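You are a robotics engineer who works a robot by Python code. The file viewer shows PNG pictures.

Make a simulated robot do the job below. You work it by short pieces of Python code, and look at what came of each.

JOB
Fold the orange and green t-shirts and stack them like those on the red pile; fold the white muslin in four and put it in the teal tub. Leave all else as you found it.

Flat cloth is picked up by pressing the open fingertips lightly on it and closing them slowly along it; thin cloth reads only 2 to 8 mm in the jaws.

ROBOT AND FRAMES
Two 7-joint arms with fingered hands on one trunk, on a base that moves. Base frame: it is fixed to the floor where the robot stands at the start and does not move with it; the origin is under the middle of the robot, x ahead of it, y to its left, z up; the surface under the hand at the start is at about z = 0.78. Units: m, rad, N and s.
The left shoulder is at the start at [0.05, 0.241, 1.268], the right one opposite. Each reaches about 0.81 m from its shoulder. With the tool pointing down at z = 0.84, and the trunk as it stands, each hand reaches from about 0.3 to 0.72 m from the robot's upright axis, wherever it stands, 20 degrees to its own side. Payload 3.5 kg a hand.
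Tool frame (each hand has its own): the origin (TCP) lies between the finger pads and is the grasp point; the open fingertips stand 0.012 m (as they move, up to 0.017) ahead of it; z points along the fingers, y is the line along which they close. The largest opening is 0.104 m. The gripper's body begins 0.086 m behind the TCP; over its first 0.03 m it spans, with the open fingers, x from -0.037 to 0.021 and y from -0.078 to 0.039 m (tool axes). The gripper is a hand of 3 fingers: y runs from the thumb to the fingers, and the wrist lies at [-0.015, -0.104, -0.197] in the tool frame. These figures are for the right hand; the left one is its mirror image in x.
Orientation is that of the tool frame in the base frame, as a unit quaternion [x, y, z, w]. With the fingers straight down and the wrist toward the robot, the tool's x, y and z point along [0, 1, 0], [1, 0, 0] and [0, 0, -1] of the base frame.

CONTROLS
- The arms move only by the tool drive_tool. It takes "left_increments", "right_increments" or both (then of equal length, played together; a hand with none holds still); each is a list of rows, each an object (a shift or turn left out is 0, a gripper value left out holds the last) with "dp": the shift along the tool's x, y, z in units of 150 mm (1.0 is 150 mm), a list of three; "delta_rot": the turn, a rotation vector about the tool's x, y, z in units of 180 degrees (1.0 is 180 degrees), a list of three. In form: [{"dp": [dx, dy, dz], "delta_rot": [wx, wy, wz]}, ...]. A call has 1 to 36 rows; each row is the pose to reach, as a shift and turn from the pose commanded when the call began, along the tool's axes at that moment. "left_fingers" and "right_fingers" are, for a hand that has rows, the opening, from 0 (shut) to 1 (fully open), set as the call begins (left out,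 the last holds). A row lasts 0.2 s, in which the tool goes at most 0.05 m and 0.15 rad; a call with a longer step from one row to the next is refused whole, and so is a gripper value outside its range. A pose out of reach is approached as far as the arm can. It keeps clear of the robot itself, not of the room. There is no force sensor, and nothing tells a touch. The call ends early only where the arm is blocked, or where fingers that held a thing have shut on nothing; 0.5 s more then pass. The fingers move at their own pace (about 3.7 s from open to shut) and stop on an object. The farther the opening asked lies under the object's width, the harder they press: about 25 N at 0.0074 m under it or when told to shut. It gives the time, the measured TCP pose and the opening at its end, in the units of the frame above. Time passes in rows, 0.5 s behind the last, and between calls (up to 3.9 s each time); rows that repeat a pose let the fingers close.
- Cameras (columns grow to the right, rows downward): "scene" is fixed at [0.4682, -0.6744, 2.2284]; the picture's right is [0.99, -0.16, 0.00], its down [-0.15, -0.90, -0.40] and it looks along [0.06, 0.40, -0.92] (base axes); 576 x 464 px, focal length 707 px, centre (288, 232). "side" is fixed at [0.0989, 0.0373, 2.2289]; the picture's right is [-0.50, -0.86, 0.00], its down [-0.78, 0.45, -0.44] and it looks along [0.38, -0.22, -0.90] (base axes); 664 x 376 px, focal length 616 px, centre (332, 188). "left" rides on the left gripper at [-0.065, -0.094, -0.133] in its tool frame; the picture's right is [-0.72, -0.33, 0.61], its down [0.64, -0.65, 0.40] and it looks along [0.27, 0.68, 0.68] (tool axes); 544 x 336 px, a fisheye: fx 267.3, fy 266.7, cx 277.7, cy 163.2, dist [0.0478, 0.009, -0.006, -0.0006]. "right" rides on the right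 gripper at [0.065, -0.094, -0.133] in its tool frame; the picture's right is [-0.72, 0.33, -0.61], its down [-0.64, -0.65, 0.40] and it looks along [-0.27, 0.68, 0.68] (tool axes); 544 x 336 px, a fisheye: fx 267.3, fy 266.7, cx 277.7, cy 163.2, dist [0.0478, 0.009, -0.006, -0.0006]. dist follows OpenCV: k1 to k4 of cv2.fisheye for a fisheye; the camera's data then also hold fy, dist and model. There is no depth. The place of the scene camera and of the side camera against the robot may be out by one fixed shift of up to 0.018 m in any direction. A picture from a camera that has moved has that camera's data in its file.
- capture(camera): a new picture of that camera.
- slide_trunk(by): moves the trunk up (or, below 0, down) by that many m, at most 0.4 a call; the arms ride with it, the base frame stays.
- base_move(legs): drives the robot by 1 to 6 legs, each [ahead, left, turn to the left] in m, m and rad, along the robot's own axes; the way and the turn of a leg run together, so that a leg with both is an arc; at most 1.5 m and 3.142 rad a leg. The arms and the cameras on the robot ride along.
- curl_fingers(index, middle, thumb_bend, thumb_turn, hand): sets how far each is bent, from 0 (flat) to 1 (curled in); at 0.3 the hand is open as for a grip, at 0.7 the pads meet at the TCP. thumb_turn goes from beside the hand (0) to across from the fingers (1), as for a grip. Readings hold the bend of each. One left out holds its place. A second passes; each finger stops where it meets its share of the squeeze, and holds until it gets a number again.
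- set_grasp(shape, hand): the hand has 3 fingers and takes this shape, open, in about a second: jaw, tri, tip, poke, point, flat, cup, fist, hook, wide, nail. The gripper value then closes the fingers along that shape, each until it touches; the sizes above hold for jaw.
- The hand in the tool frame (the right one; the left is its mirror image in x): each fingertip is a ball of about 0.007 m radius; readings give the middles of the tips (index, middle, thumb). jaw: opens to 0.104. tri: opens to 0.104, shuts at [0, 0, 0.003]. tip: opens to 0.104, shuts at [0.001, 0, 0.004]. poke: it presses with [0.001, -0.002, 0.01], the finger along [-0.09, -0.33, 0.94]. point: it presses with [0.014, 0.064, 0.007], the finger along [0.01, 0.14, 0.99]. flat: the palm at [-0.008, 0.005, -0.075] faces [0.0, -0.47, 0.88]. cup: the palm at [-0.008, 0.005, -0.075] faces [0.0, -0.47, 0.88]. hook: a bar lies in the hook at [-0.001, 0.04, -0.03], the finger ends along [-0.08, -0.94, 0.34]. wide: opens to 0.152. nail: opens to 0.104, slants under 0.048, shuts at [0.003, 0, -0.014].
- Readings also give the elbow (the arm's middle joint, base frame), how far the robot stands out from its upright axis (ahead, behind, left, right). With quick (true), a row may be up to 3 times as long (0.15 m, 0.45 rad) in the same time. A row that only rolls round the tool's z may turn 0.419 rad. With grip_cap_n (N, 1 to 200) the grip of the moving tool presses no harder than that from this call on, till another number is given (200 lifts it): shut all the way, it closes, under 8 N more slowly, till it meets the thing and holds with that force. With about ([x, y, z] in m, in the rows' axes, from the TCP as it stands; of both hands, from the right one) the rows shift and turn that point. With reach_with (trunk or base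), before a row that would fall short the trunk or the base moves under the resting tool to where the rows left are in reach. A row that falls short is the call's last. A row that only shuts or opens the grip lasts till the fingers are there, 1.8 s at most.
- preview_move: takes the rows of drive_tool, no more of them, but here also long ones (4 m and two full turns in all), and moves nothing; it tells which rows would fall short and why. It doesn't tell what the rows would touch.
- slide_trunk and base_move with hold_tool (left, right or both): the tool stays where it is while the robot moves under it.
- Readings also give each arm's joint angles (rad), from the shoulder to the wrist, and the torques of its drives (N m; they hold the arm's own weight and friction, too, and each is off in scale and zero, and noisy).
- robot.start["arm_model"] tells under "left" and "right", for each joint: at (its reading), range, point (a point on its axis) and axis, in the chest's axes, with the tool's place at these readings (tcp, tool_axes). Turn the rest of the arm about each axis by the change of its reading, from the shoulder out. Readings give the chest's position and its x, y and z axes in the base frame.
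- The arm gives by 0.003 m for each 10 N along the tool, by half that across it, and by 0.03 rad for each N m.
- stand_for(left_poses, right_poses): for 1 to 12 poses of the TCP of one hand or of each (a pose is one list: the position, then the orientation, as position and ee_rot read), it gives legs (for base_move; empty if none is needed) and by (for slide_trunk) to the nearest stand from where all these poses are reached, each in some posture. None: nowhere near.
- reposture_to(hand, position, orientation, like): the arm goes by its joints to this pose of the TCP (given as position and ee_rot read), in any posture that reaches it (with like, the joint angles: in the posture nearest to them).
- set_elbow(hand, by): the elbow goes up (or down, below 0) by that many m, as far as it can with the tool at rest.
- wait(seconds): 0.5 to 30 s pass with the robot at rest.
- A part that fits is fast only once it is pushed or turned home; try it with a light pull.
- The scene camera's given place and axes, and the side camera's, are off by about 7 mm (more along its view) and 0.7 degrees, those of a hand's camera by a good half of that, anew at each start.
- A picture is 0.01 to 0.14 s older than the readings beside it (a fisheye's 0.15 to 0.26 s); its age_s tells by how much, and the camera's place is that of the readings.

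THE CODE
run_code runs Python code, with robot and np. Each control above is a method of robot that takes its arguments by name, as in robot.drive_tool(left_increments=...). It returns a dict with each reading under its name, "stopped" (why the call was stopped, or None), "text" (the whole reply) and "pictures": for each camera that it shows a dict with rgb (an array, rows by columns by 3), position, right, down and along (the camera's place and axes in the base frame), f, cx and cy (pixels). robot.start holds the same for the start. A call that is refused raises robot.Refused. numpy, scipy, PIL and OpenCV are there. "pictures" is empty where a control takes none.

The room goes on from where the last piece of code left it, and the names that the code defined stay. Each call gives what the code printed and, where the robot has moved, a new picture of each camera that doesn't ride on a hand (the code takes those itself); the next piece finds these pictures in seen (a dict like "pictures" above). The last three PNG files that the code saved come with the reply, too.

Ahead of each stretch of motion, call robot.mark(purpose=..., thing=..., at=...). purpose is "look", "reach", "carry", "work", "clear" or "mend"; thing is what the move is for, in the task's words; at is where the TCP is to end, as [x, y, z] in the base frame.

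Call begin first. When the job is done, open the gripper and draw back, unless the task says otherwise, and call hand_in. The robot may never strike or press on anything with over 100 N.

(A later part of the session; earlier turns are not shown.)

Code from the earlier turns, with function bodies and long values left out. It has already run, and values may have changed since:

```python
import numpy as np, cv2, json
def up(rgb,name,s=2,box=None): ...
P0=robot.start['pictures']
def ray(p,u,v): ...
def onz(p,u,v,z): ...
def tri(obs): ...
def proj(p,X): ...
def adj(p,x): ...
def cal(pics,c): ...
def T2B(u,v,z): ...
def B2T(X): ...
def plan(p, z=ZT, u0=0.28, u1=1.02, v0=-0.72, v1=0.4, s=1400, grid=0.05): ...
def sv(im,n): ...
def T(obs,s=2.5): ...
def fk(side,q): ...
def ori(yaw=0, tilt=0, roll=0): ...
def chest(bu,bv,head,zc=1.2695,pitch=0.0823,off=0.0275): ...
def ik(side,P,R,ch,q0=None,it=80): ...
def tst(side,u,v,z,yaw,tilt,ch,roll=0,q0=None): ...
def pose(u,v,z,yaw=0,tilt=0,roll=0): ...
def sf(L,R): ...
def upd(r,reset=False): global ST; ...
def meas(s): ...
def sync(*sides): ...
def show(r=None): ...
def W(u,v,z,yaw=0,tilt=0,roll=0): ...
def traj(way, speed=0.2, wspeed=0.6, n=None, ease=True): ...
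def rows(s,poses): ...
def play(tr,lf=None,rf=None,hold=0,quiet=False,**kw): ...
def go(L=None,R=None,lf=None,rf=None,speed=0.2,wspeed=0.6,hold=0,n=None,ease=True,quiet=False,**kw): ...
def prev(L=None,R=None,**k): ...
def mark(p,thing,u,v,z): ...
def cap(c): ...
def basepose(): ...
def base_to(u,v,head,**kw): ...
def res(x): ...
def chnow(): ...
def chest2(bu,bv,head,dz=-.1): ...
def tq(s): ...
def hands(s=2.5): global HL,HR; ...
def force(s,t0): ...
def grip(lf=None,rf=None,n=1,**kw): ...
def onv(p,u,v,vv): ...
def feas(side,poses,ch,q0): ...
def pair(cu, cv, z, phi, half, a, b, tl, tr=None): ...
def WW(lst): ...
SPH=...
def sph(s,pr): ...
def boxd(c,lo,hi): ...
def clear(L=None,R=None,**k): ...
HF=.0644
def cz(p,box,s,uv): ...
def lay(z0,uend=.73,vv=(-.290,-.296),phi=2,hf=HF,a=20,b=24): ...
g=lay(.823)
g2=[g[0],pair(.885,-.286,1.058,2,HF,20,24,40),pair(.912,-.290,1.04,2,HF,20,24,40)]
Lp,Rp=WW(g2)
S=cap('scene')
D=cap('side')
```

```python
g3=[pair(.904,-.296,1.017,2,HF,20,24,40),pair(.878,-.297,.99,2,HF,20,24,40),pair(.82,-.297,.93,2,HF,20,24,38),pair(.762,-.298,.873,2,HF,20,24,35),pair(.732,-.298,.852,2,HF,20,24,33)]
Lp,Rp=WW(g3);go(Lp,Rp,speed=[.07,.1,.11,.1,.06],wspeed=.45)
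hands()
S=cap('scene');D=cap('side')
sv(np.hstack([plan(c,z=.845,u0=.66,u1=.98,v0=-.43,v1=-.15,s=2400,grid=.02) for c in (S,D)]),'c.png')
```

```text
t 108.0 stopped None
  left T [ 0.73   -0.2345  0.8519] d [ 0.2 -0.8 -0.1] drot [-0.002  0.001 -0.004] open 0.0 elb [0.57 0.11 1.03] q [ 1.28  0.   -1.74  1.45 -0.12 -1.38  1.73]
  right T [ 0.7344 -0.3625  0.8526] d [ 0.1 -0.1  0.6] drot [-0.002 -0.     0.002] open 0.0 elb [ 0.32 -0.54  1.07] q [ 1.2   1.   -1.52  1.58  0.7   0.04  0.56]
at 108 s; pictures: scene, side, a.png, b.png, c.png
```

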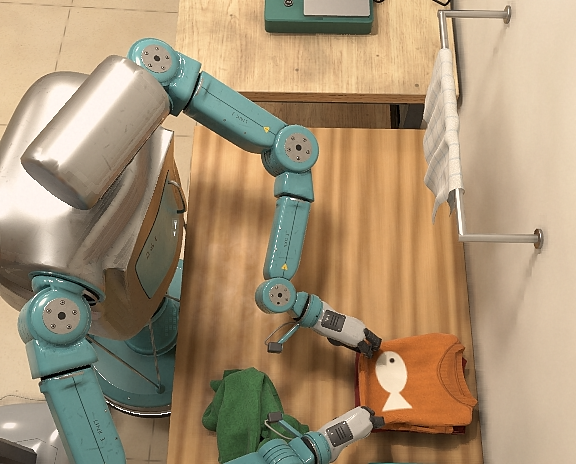

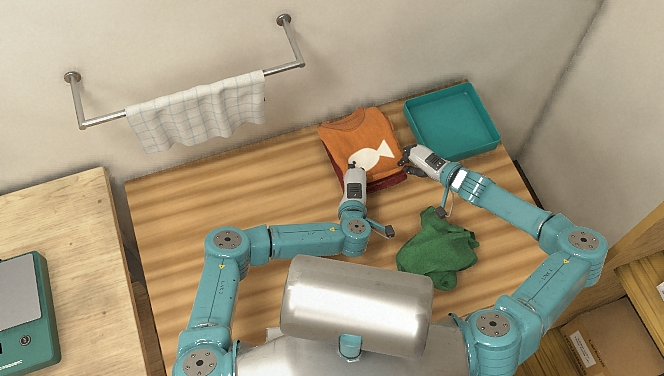

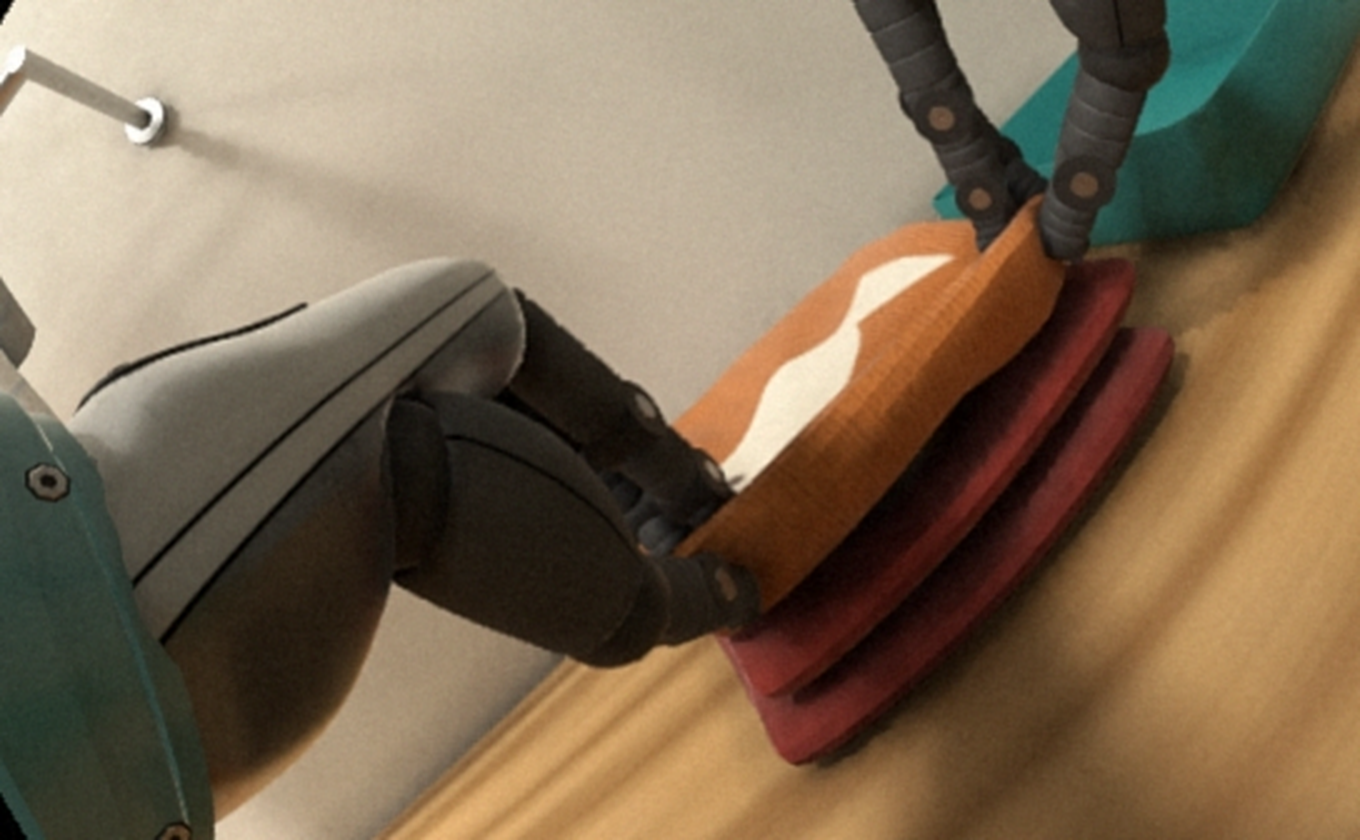

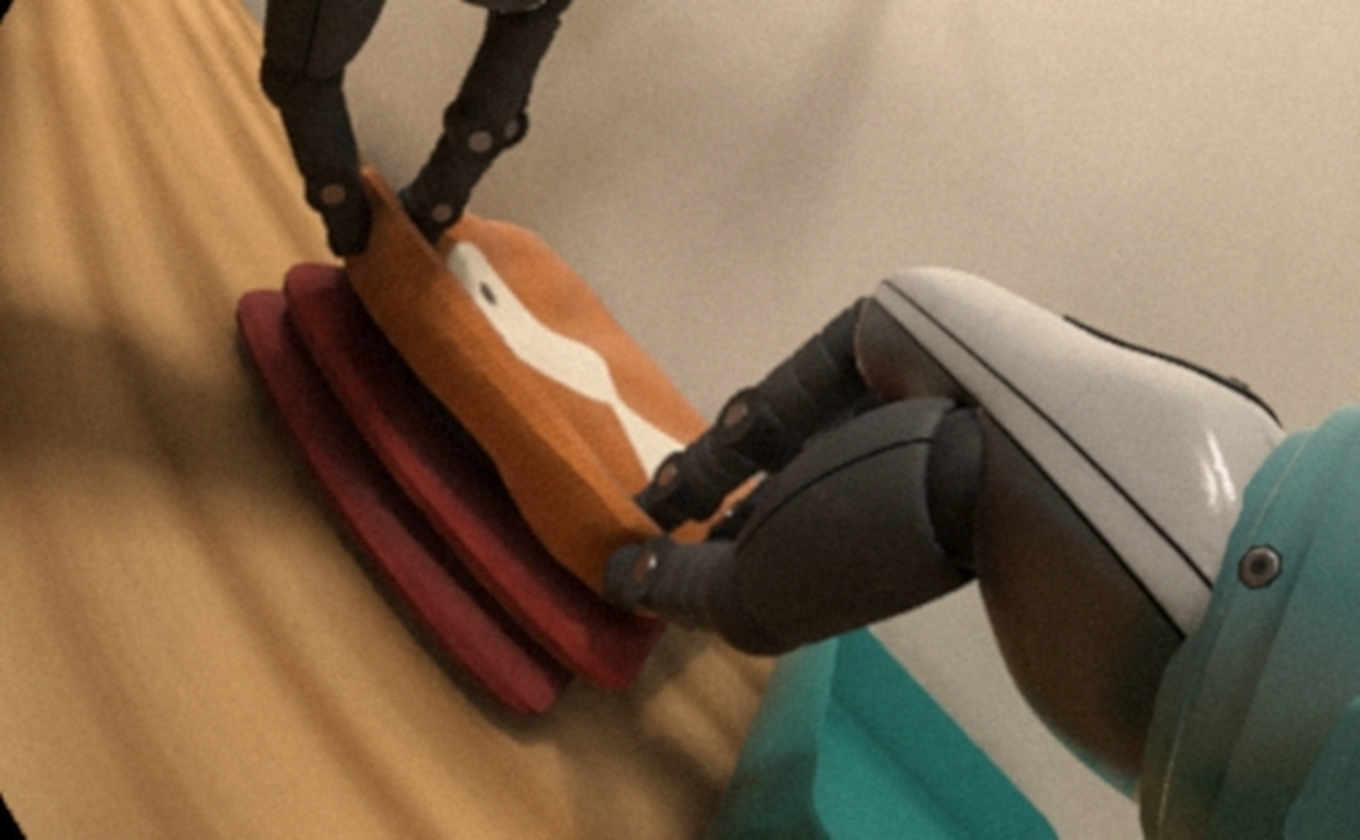

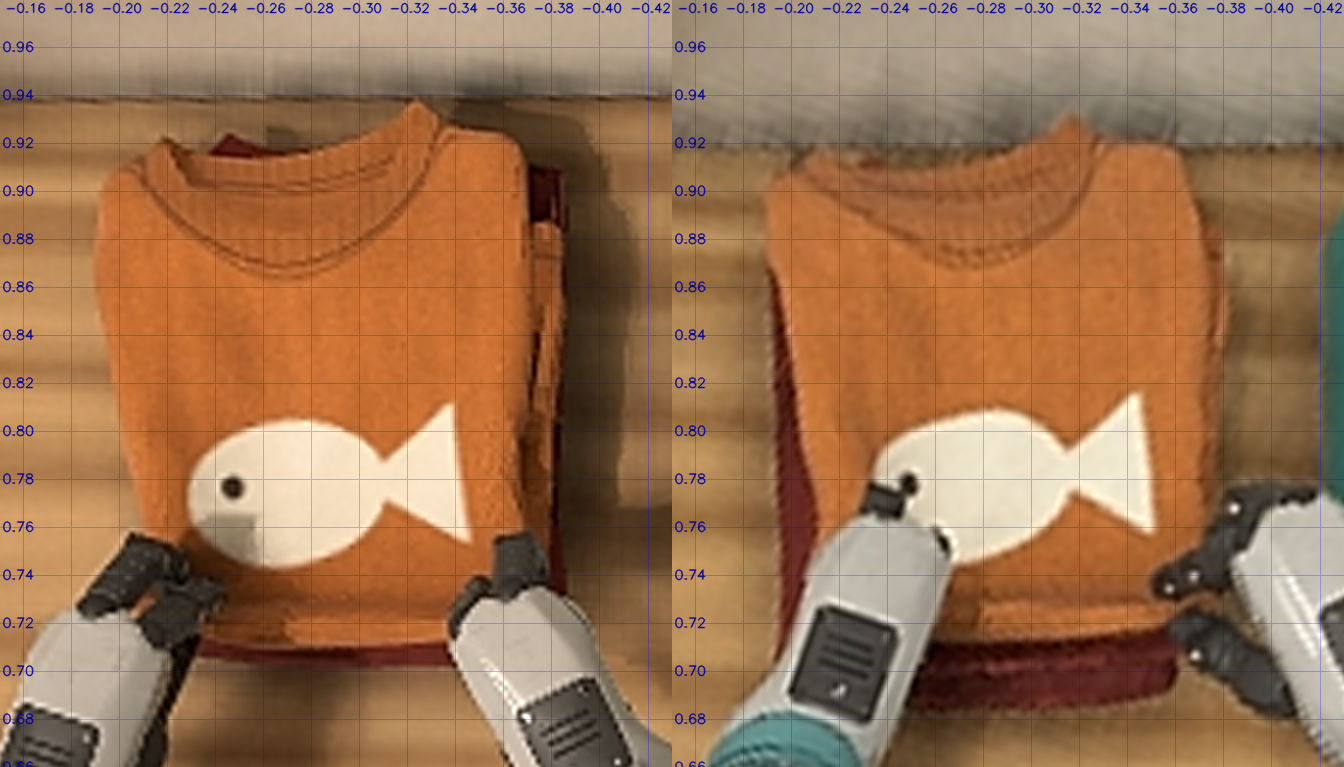

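```python
mark('clear','orange t-shirt',.66,-.23,.91)
g4=[pair(.730,-.298,.851,2,HF,20,24,33),pair(.727,-.298,.853,2,HF,20,24,33),pair(.685,-.298,.872,2,HF+.008,20,24,31),pair(.655,-.298,.92,2,HF+.02,20,24,22)]
Lp,Rp=WW(g4);go(Lp,Rp,lf=.3,rf=.3,speed=[.005,.006,.07,.14])
hands()
S=cap('scene');D=cap('side')
sv(np.hstack([plan(c,z=.848,u0=.66,u1=.98,v0=-.43,v1=-.15,s=2400,grid=.02) for c in (S,D)]),'c.png')
```

```text
t 111.6 stopped None
  left T [ 0.652  -0.2132  0.9194] d [-0.   0.4 -0.6] drot [ 0.    -0.002  0.001] open 0.032 elb [0.59 0.12 1.06] q [ 1.36  0.04 -1.59  1.83  0.17 -1.7   1.58]
  right T [ 0.6575 -0.3823  0.9199] d [-0.5  0.1 -0.1] drot [ 0.     0.001 -0.003] open 0.032 elb [ 0.27 -0.57  1.16] q [ 1.79  1.25 -2.    1.96  1.21 -0.2   0.26]
at 112 s; pictures: scene, side, a.png, b.png, c.png
```

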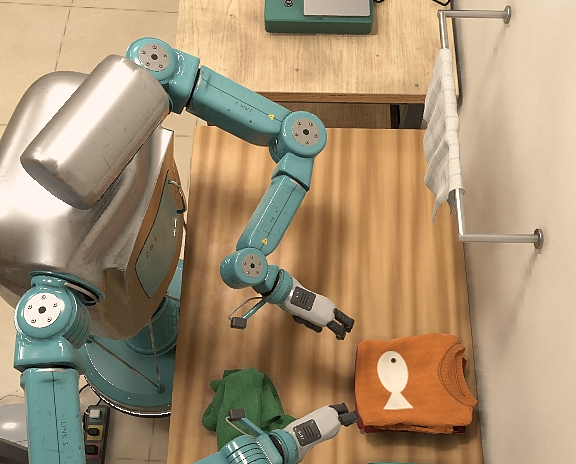

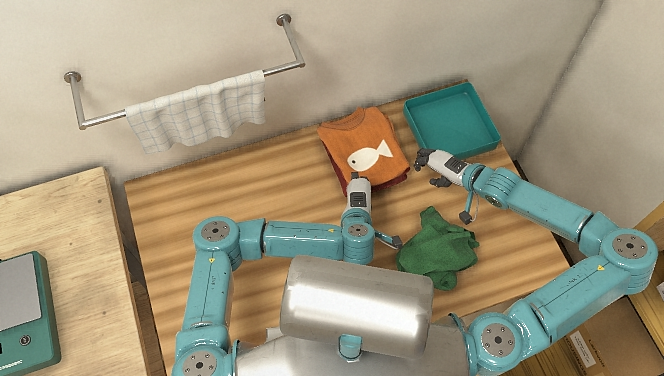

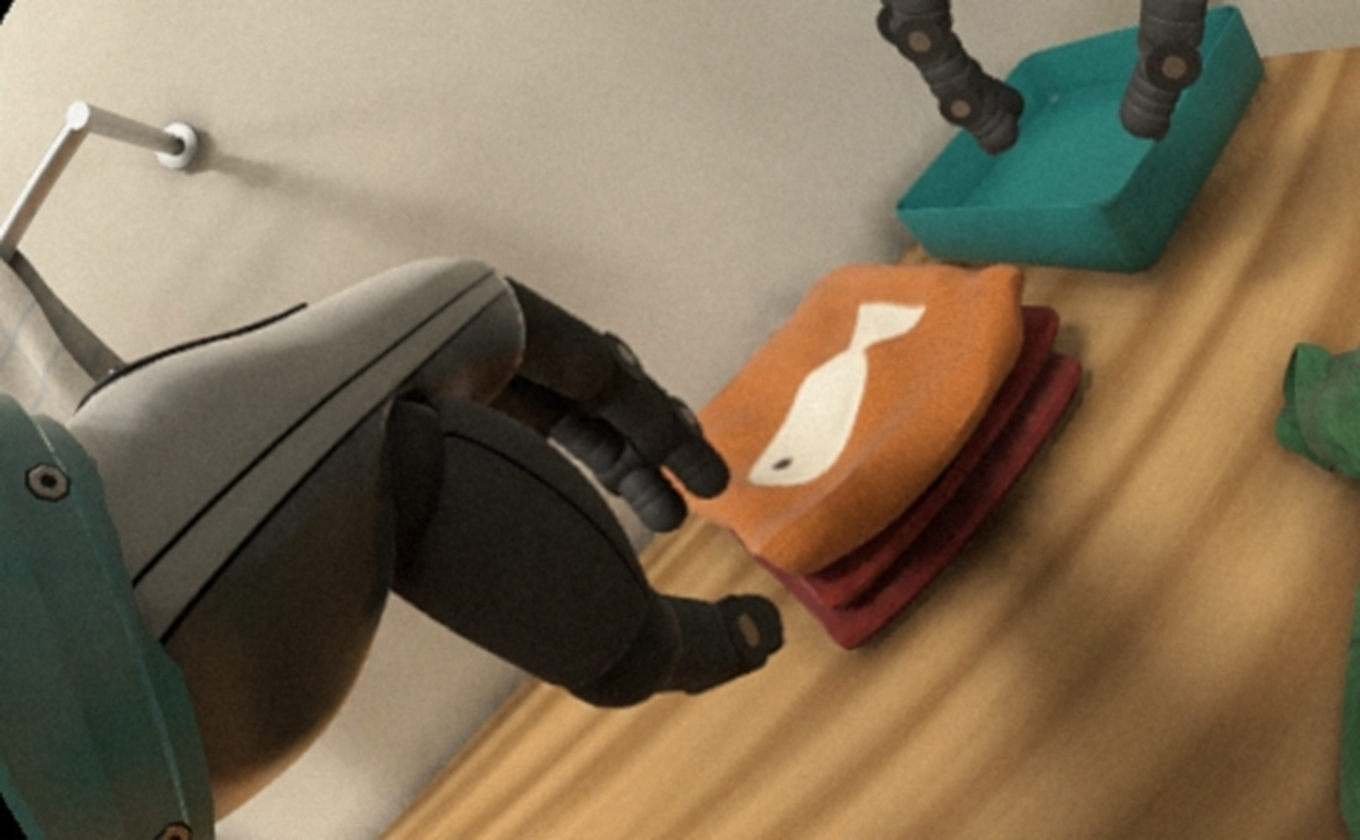

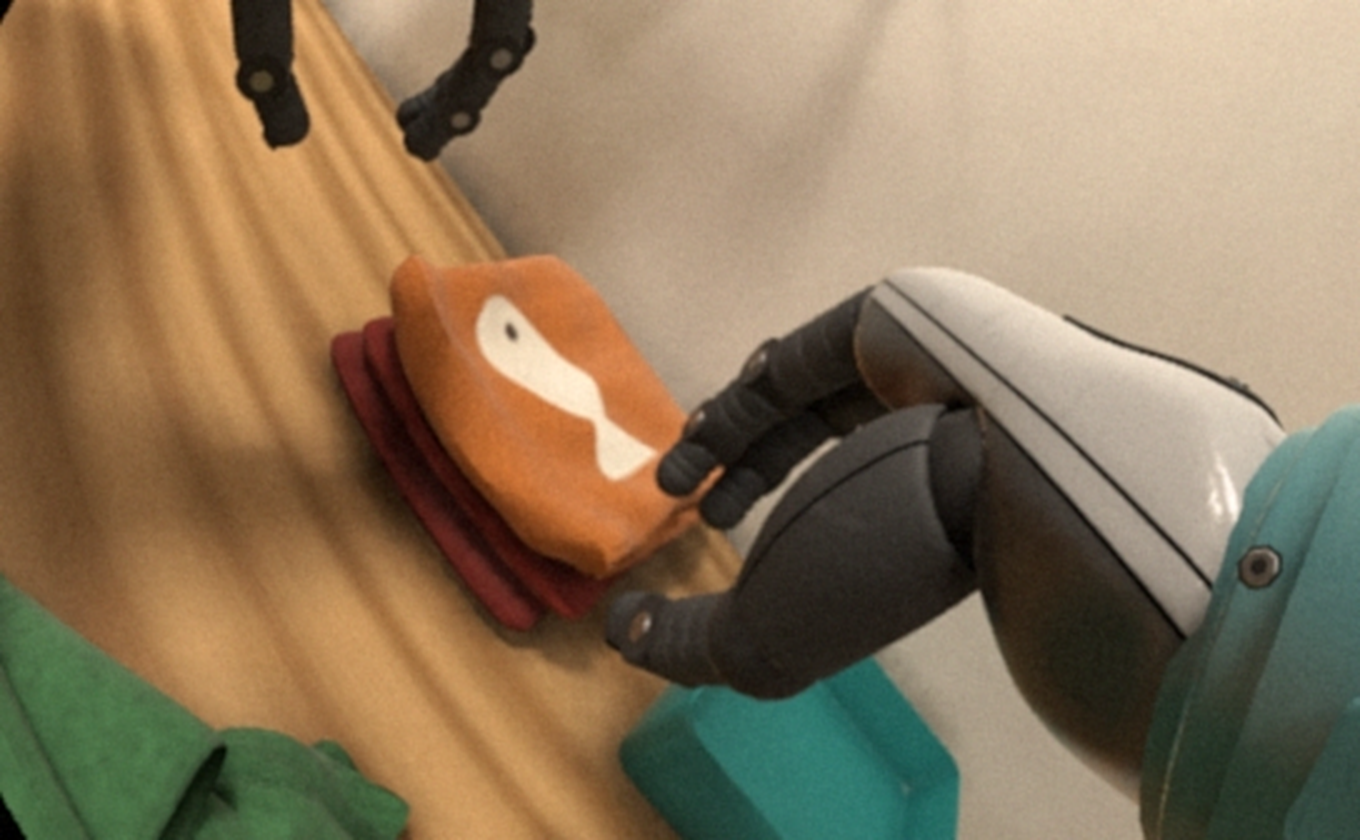

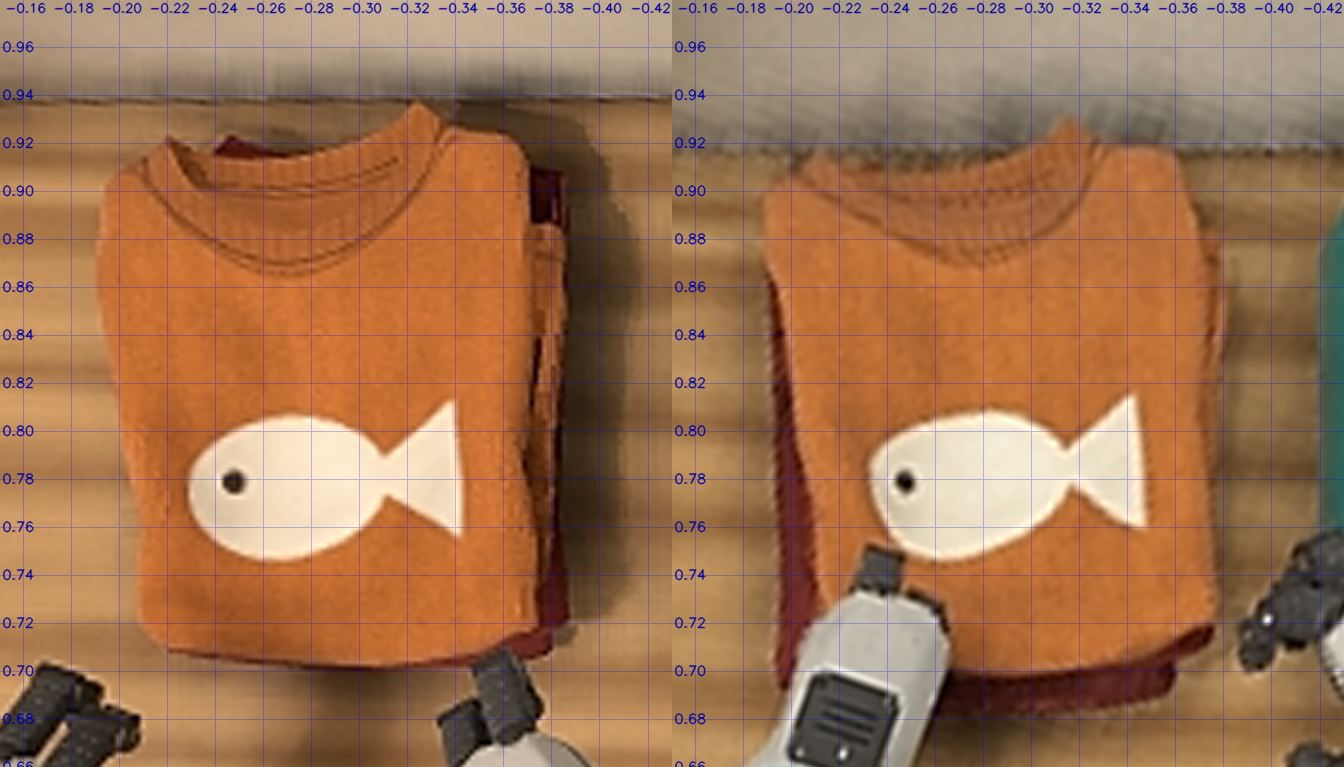

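```python
def gam(rgb,g=.6,gain=1.):
    return (255*np.clip(gain*(rgb/255.)**g,0,1)).astype(np.uint8)
def green(rgb,clip=3.):
    y=rgb[...,1];y=cv2.createCLAHE(clip,(6,6)).apply(np.ascontiguousarray(y));return np.dstack([y]*3)
def avg(c,n=4):
    ps=[cap(c) for _ in range(n)];q=dict(ps[0]);q['rgb']=np.mean([p['rgb'] for p in ps],0).round().astype(np.uint8);return q
S=avg('scene');D=avg('side')
up(gam(P0['scene']['rgb'],.8,1.5),'a.png',10,(195,360,320,464))
up(gam(D['rgb'],.8,1.5),'b.png',10,(385,198,490,302))
up(gam(P0['right']['rgb'],.8,1.5),'c.png',10,(135,232,240,325))
```

```text
at 112 s; pictures: a.png, b.png, c.png
```

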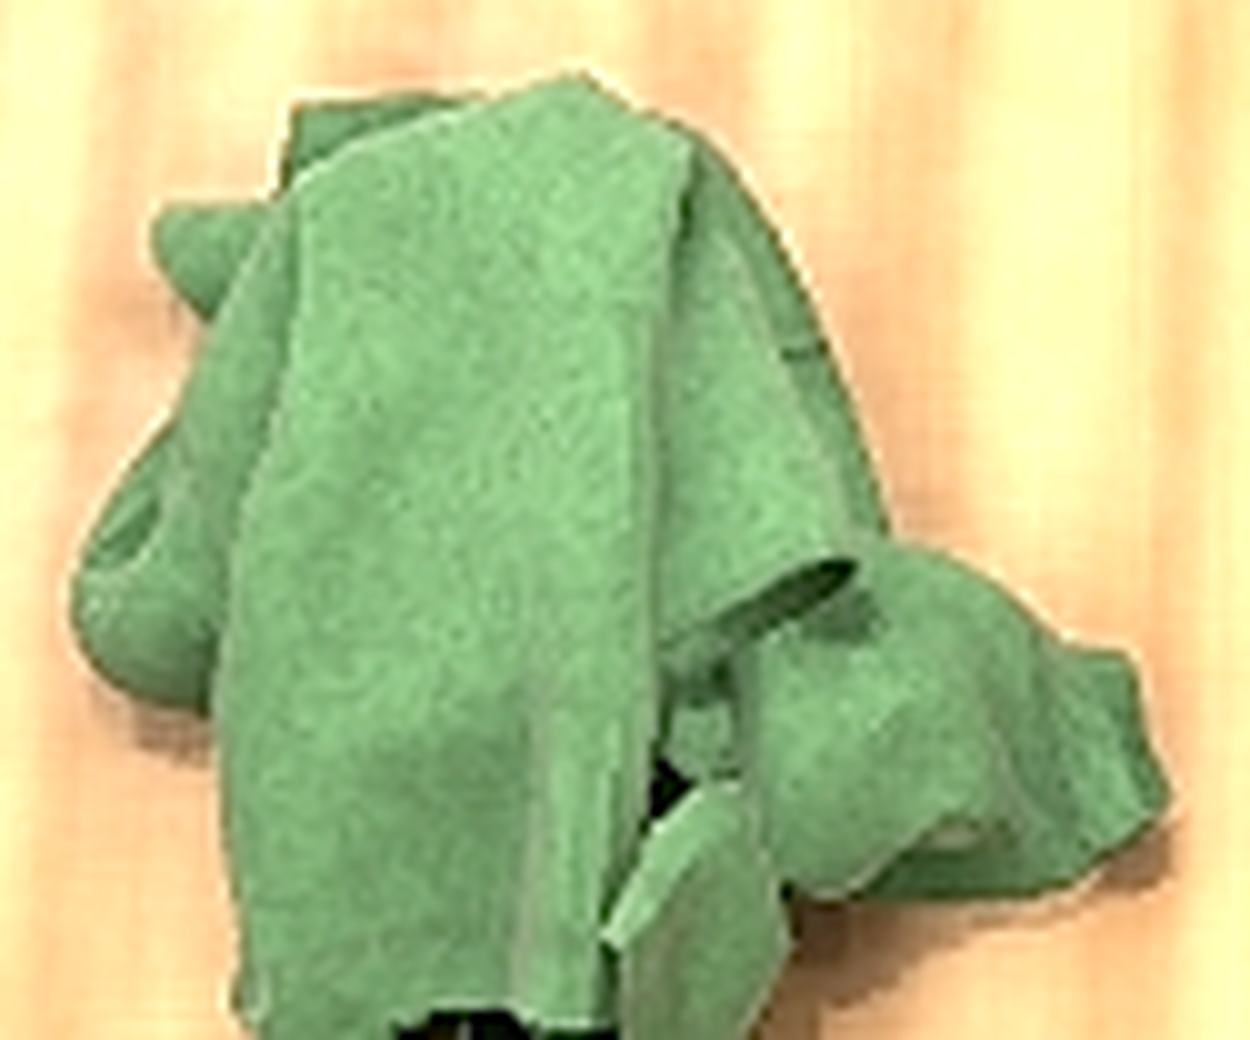

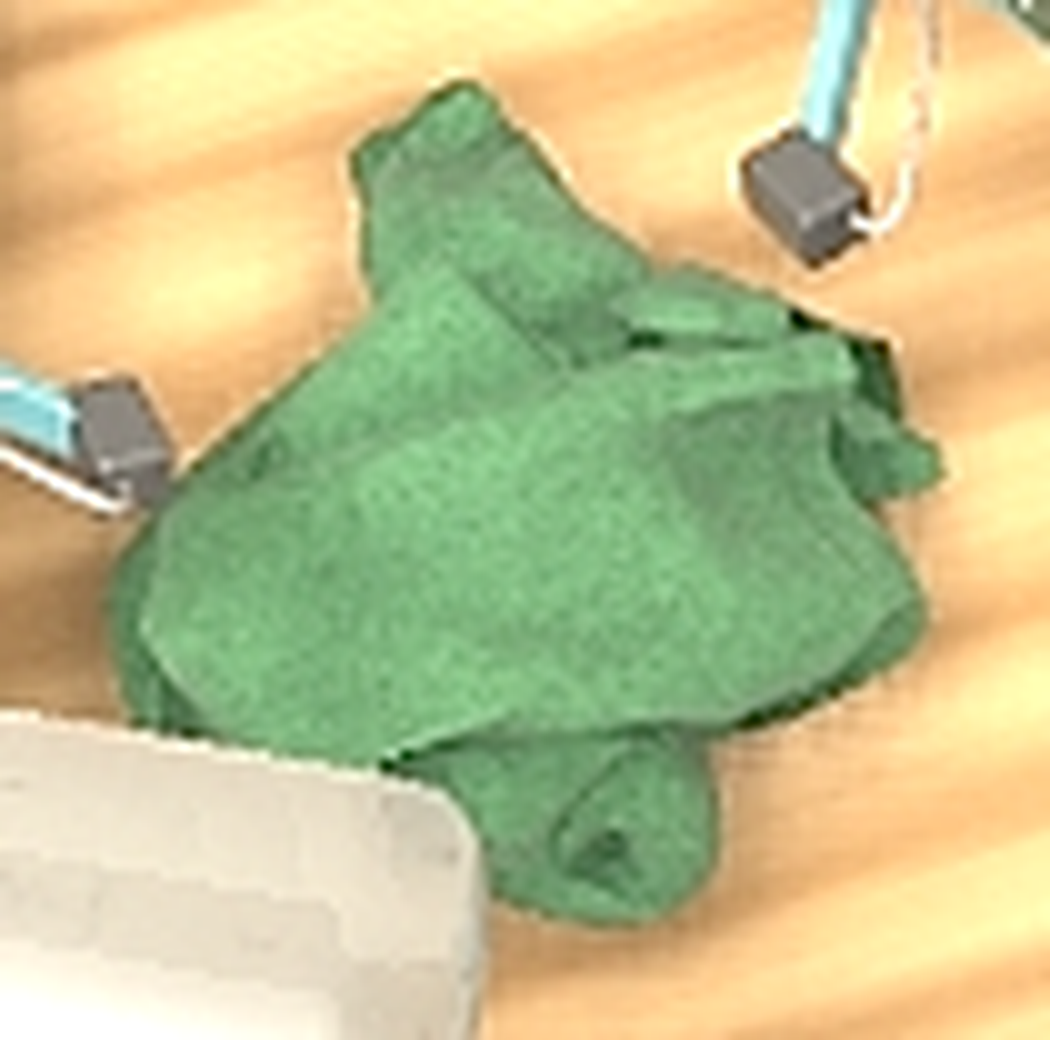

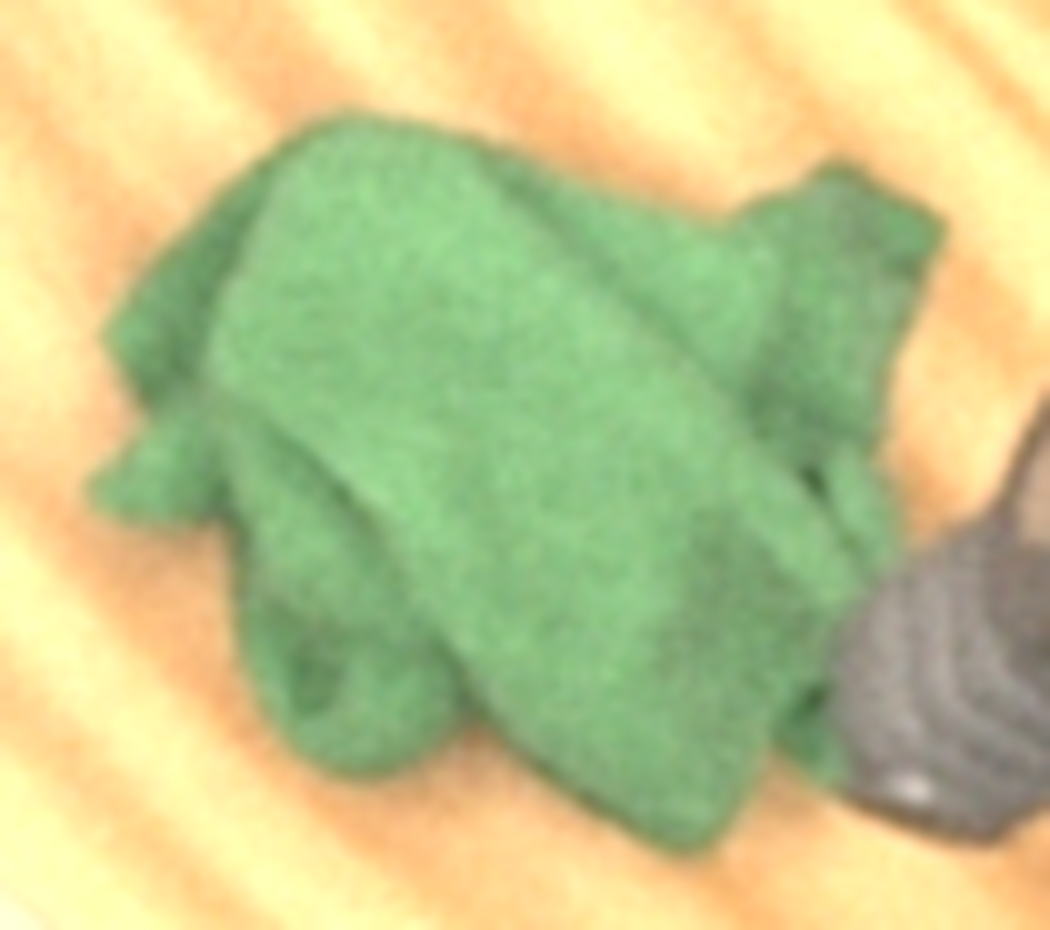

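```python
mark('reach','green t-shirt',.48,-.47,.96)
base_to(.09,-.005,-12);show()
Lp=[W(.54,-.24,.96,-55,0)];Rp=[W(.49,-.47,.96,25,0)]
clear(Lp,Rp);prev(Lp,Rp)
```

```text
base [  0.092  -0.005 -12.225] None
t 113.2 stopped None
  left T [ 0.5563 -0.1941  0.9195] d [0. 0. 0.] drot [0. 0. 0.] open 0.032 elb [0.49 0.14 1.06] q [ 1.36  0.04 -1.59  1.83  0.17 -1.7   1.58]
  right T [ 0.562  -0.3624  0.9198] d [0. 0. 0.] drot [0. 0. 0.] open 0.032 elb [ 0.17 -0.55  1.16] q [ 1.79  1.25 -2.    1.96  1.2  -0.2   0.26]
8 {}
8 rows: every row is in reach
left fingertips at the last pose, as now bent (base frame): [[0.492, -0.355, 0.956], [0.507, -0.349, 0.956], [0.478, -0.311, 0.957]]
right fingertips at the last pose, as now bent (base frame): [[0.418, -0.539, 0.956], [0.422, -0.555, 0.956], [0.374, -0.556, 0.957]]
at 113 s; pictures: scene, side
```

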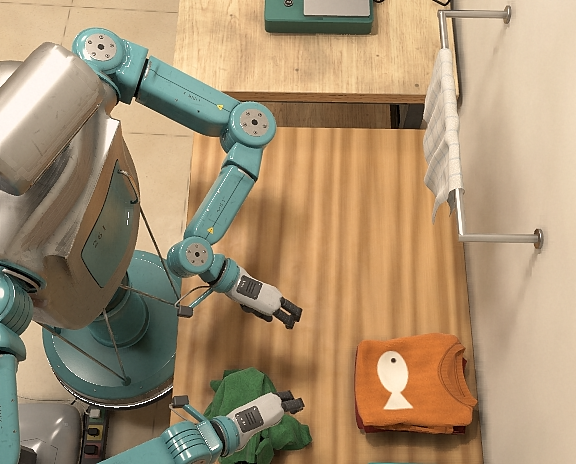

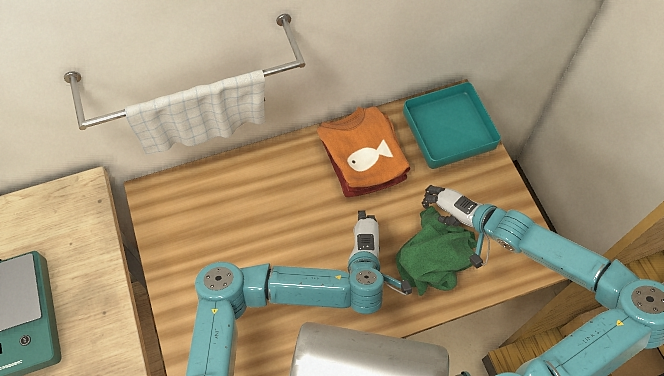

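```python
Lp=[W(.56,-.27,.93,-55,0)];Rp=[W(.50,-.47,.93,25,0)]
go(Lp,Rp,lf=.45,rf=.45)
HL=avg('left');HR=avg('right')
up(gam(HL['rgb'],.8,1.3),'a.png',4,(220,0,544,300));up(gam(HR['rgb'],.8,1.3),'b.png',4,(0,30,330,336))
```

```text
t 115.2 stopped None
  left T [ 0.559  -0.2696  0.9301] d [-1.   0.4  0.1] drot [0.004 0.001 0.001] open 0.0457 elb [0.5  0.1  1.12] q [ 1.56 -0.07 -1.49  1.34  0.97 -1.12  0.74]
  right T [ 0.4989 -0.4697  0.9299] d [-1.1  0.3 -0.1] drot [-0.006 -0.001 -0.002] open 0.045 elb [ 0.14 -0.56  1.18] q [ 1.99  1.38 -2.    1.82  1.77 -0.76 -0.32]
at 115 s; pictures: scene, side, a.png, b.png
```

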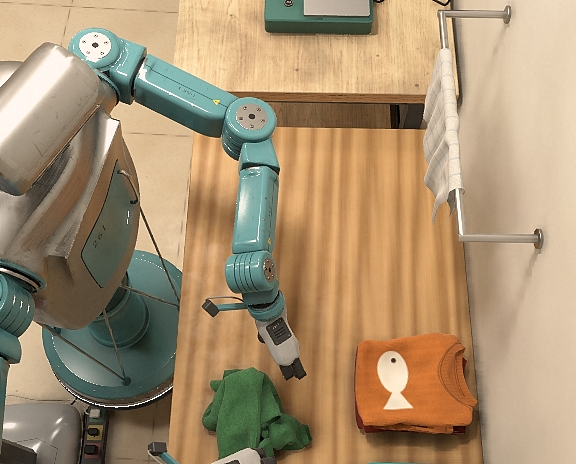

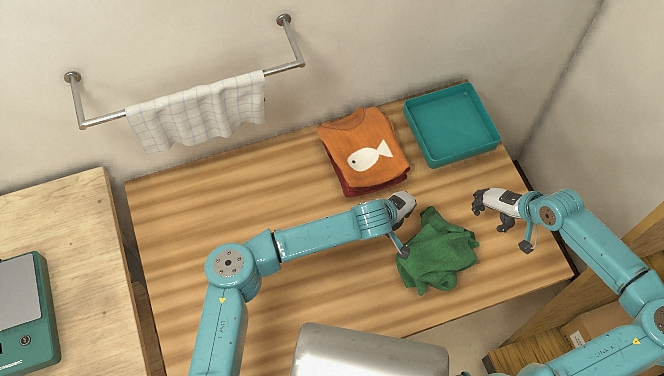

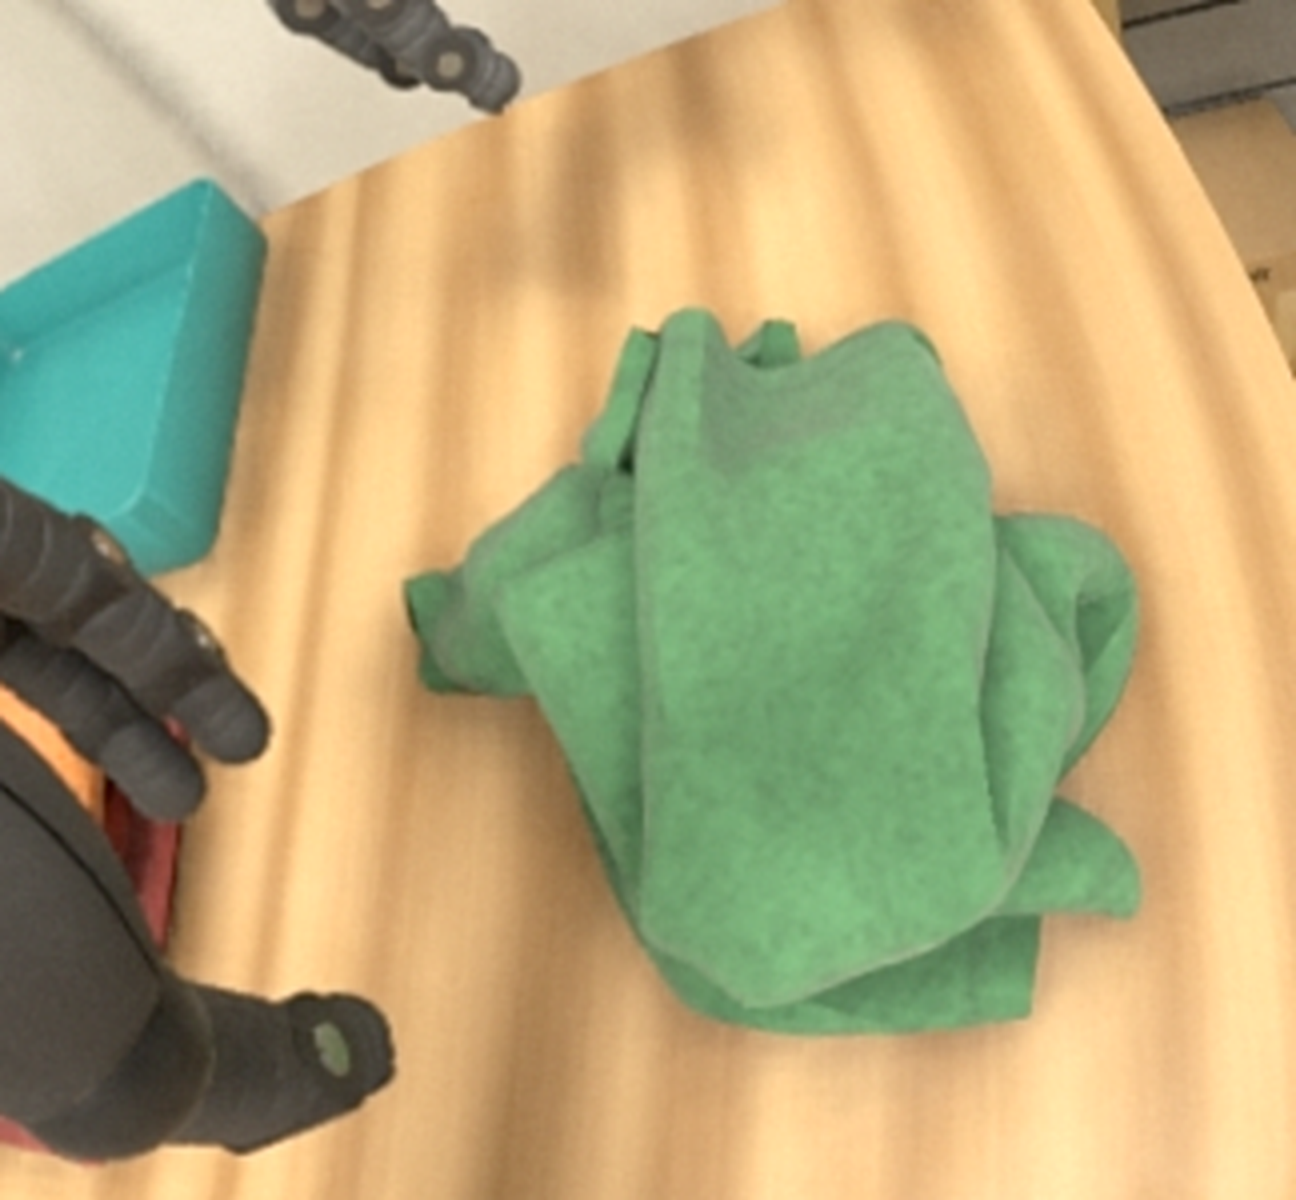

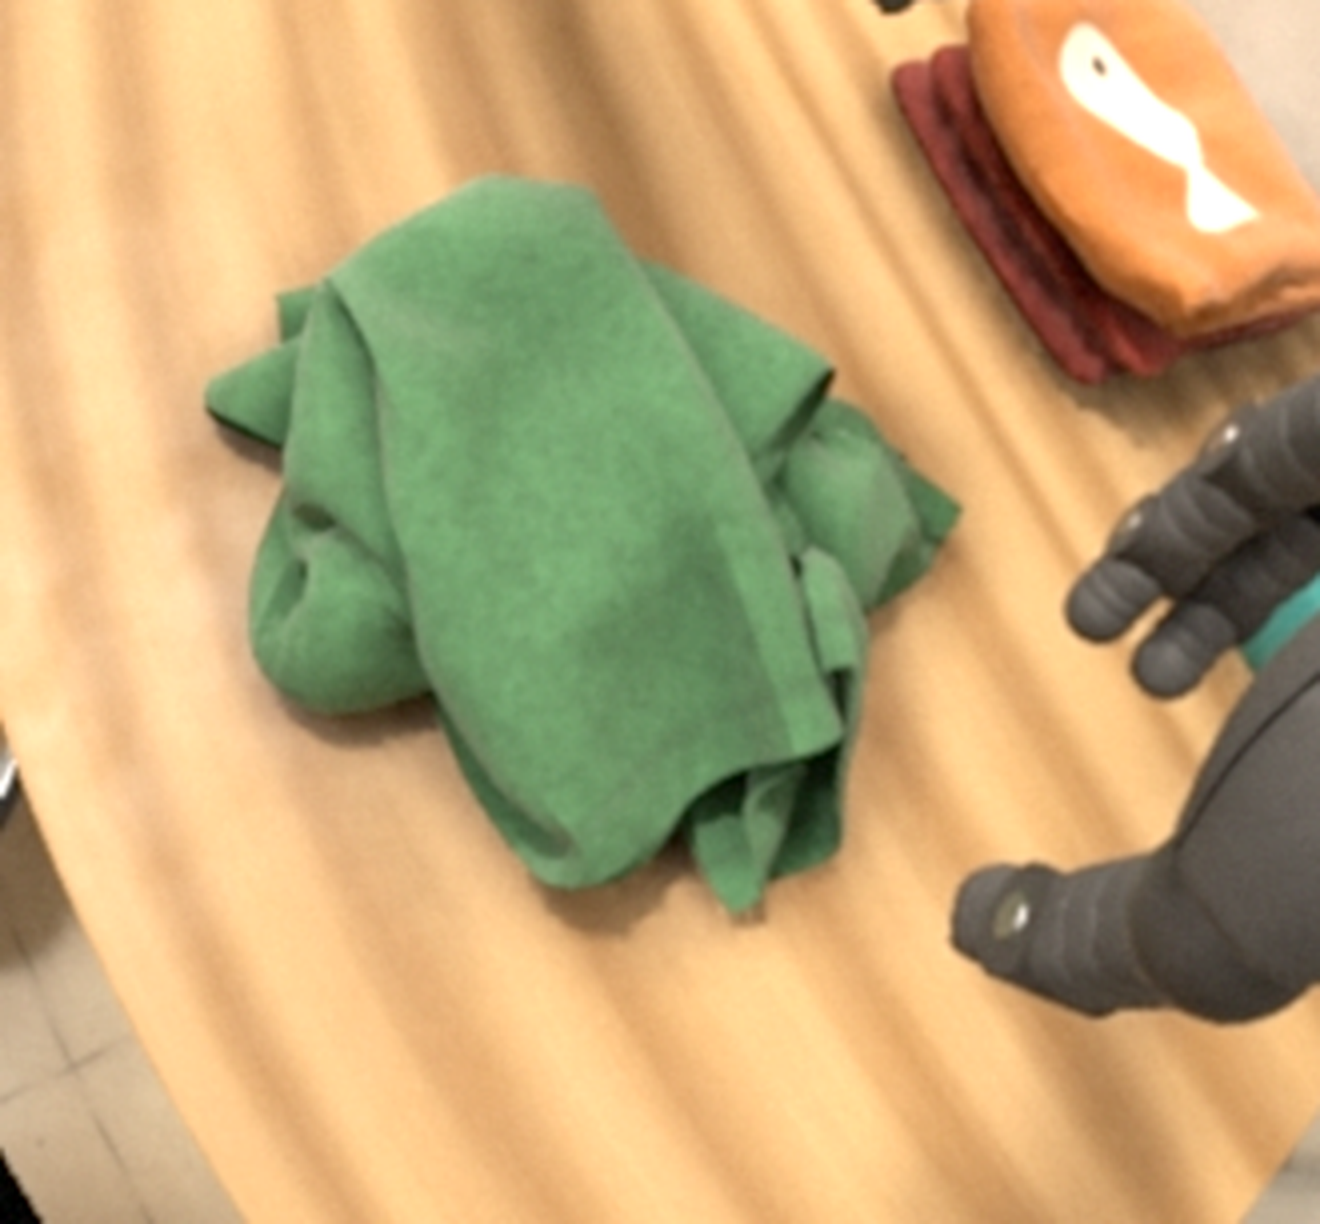

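```python
def enh(rgb,box,s,name,sig=5,k=5):
    y=rgb[...,1].astype(np.float32)+.5*rgb[...,0]+.5*rgb[...,2];l=np.log(y+8)
    hp=l-cv2.GaussianBlur(l,(0,0),sig)
    o=np.clip(.5+k*hp*.5+.35*(l-np.median(l[box[1]:box[3],box[0]:box[2]])),0,1)
    up((np.dstack([o]*3)*255).astype(np.uint8),name,s,box)
HL=avg('left',10);HR=avg('right',10)
enh(HL['rgb'],(310,65,515,270),5.5,'a.png');enh(HR['rgb'],(40,65,250,270),5.5,'b.png')
S=avg('scene',10);enh(S['rgb'],(195,360,320,464),9,'c.png',3,3)
```

```text
at 115 s; pictures: a.png, b.png, c.png
```

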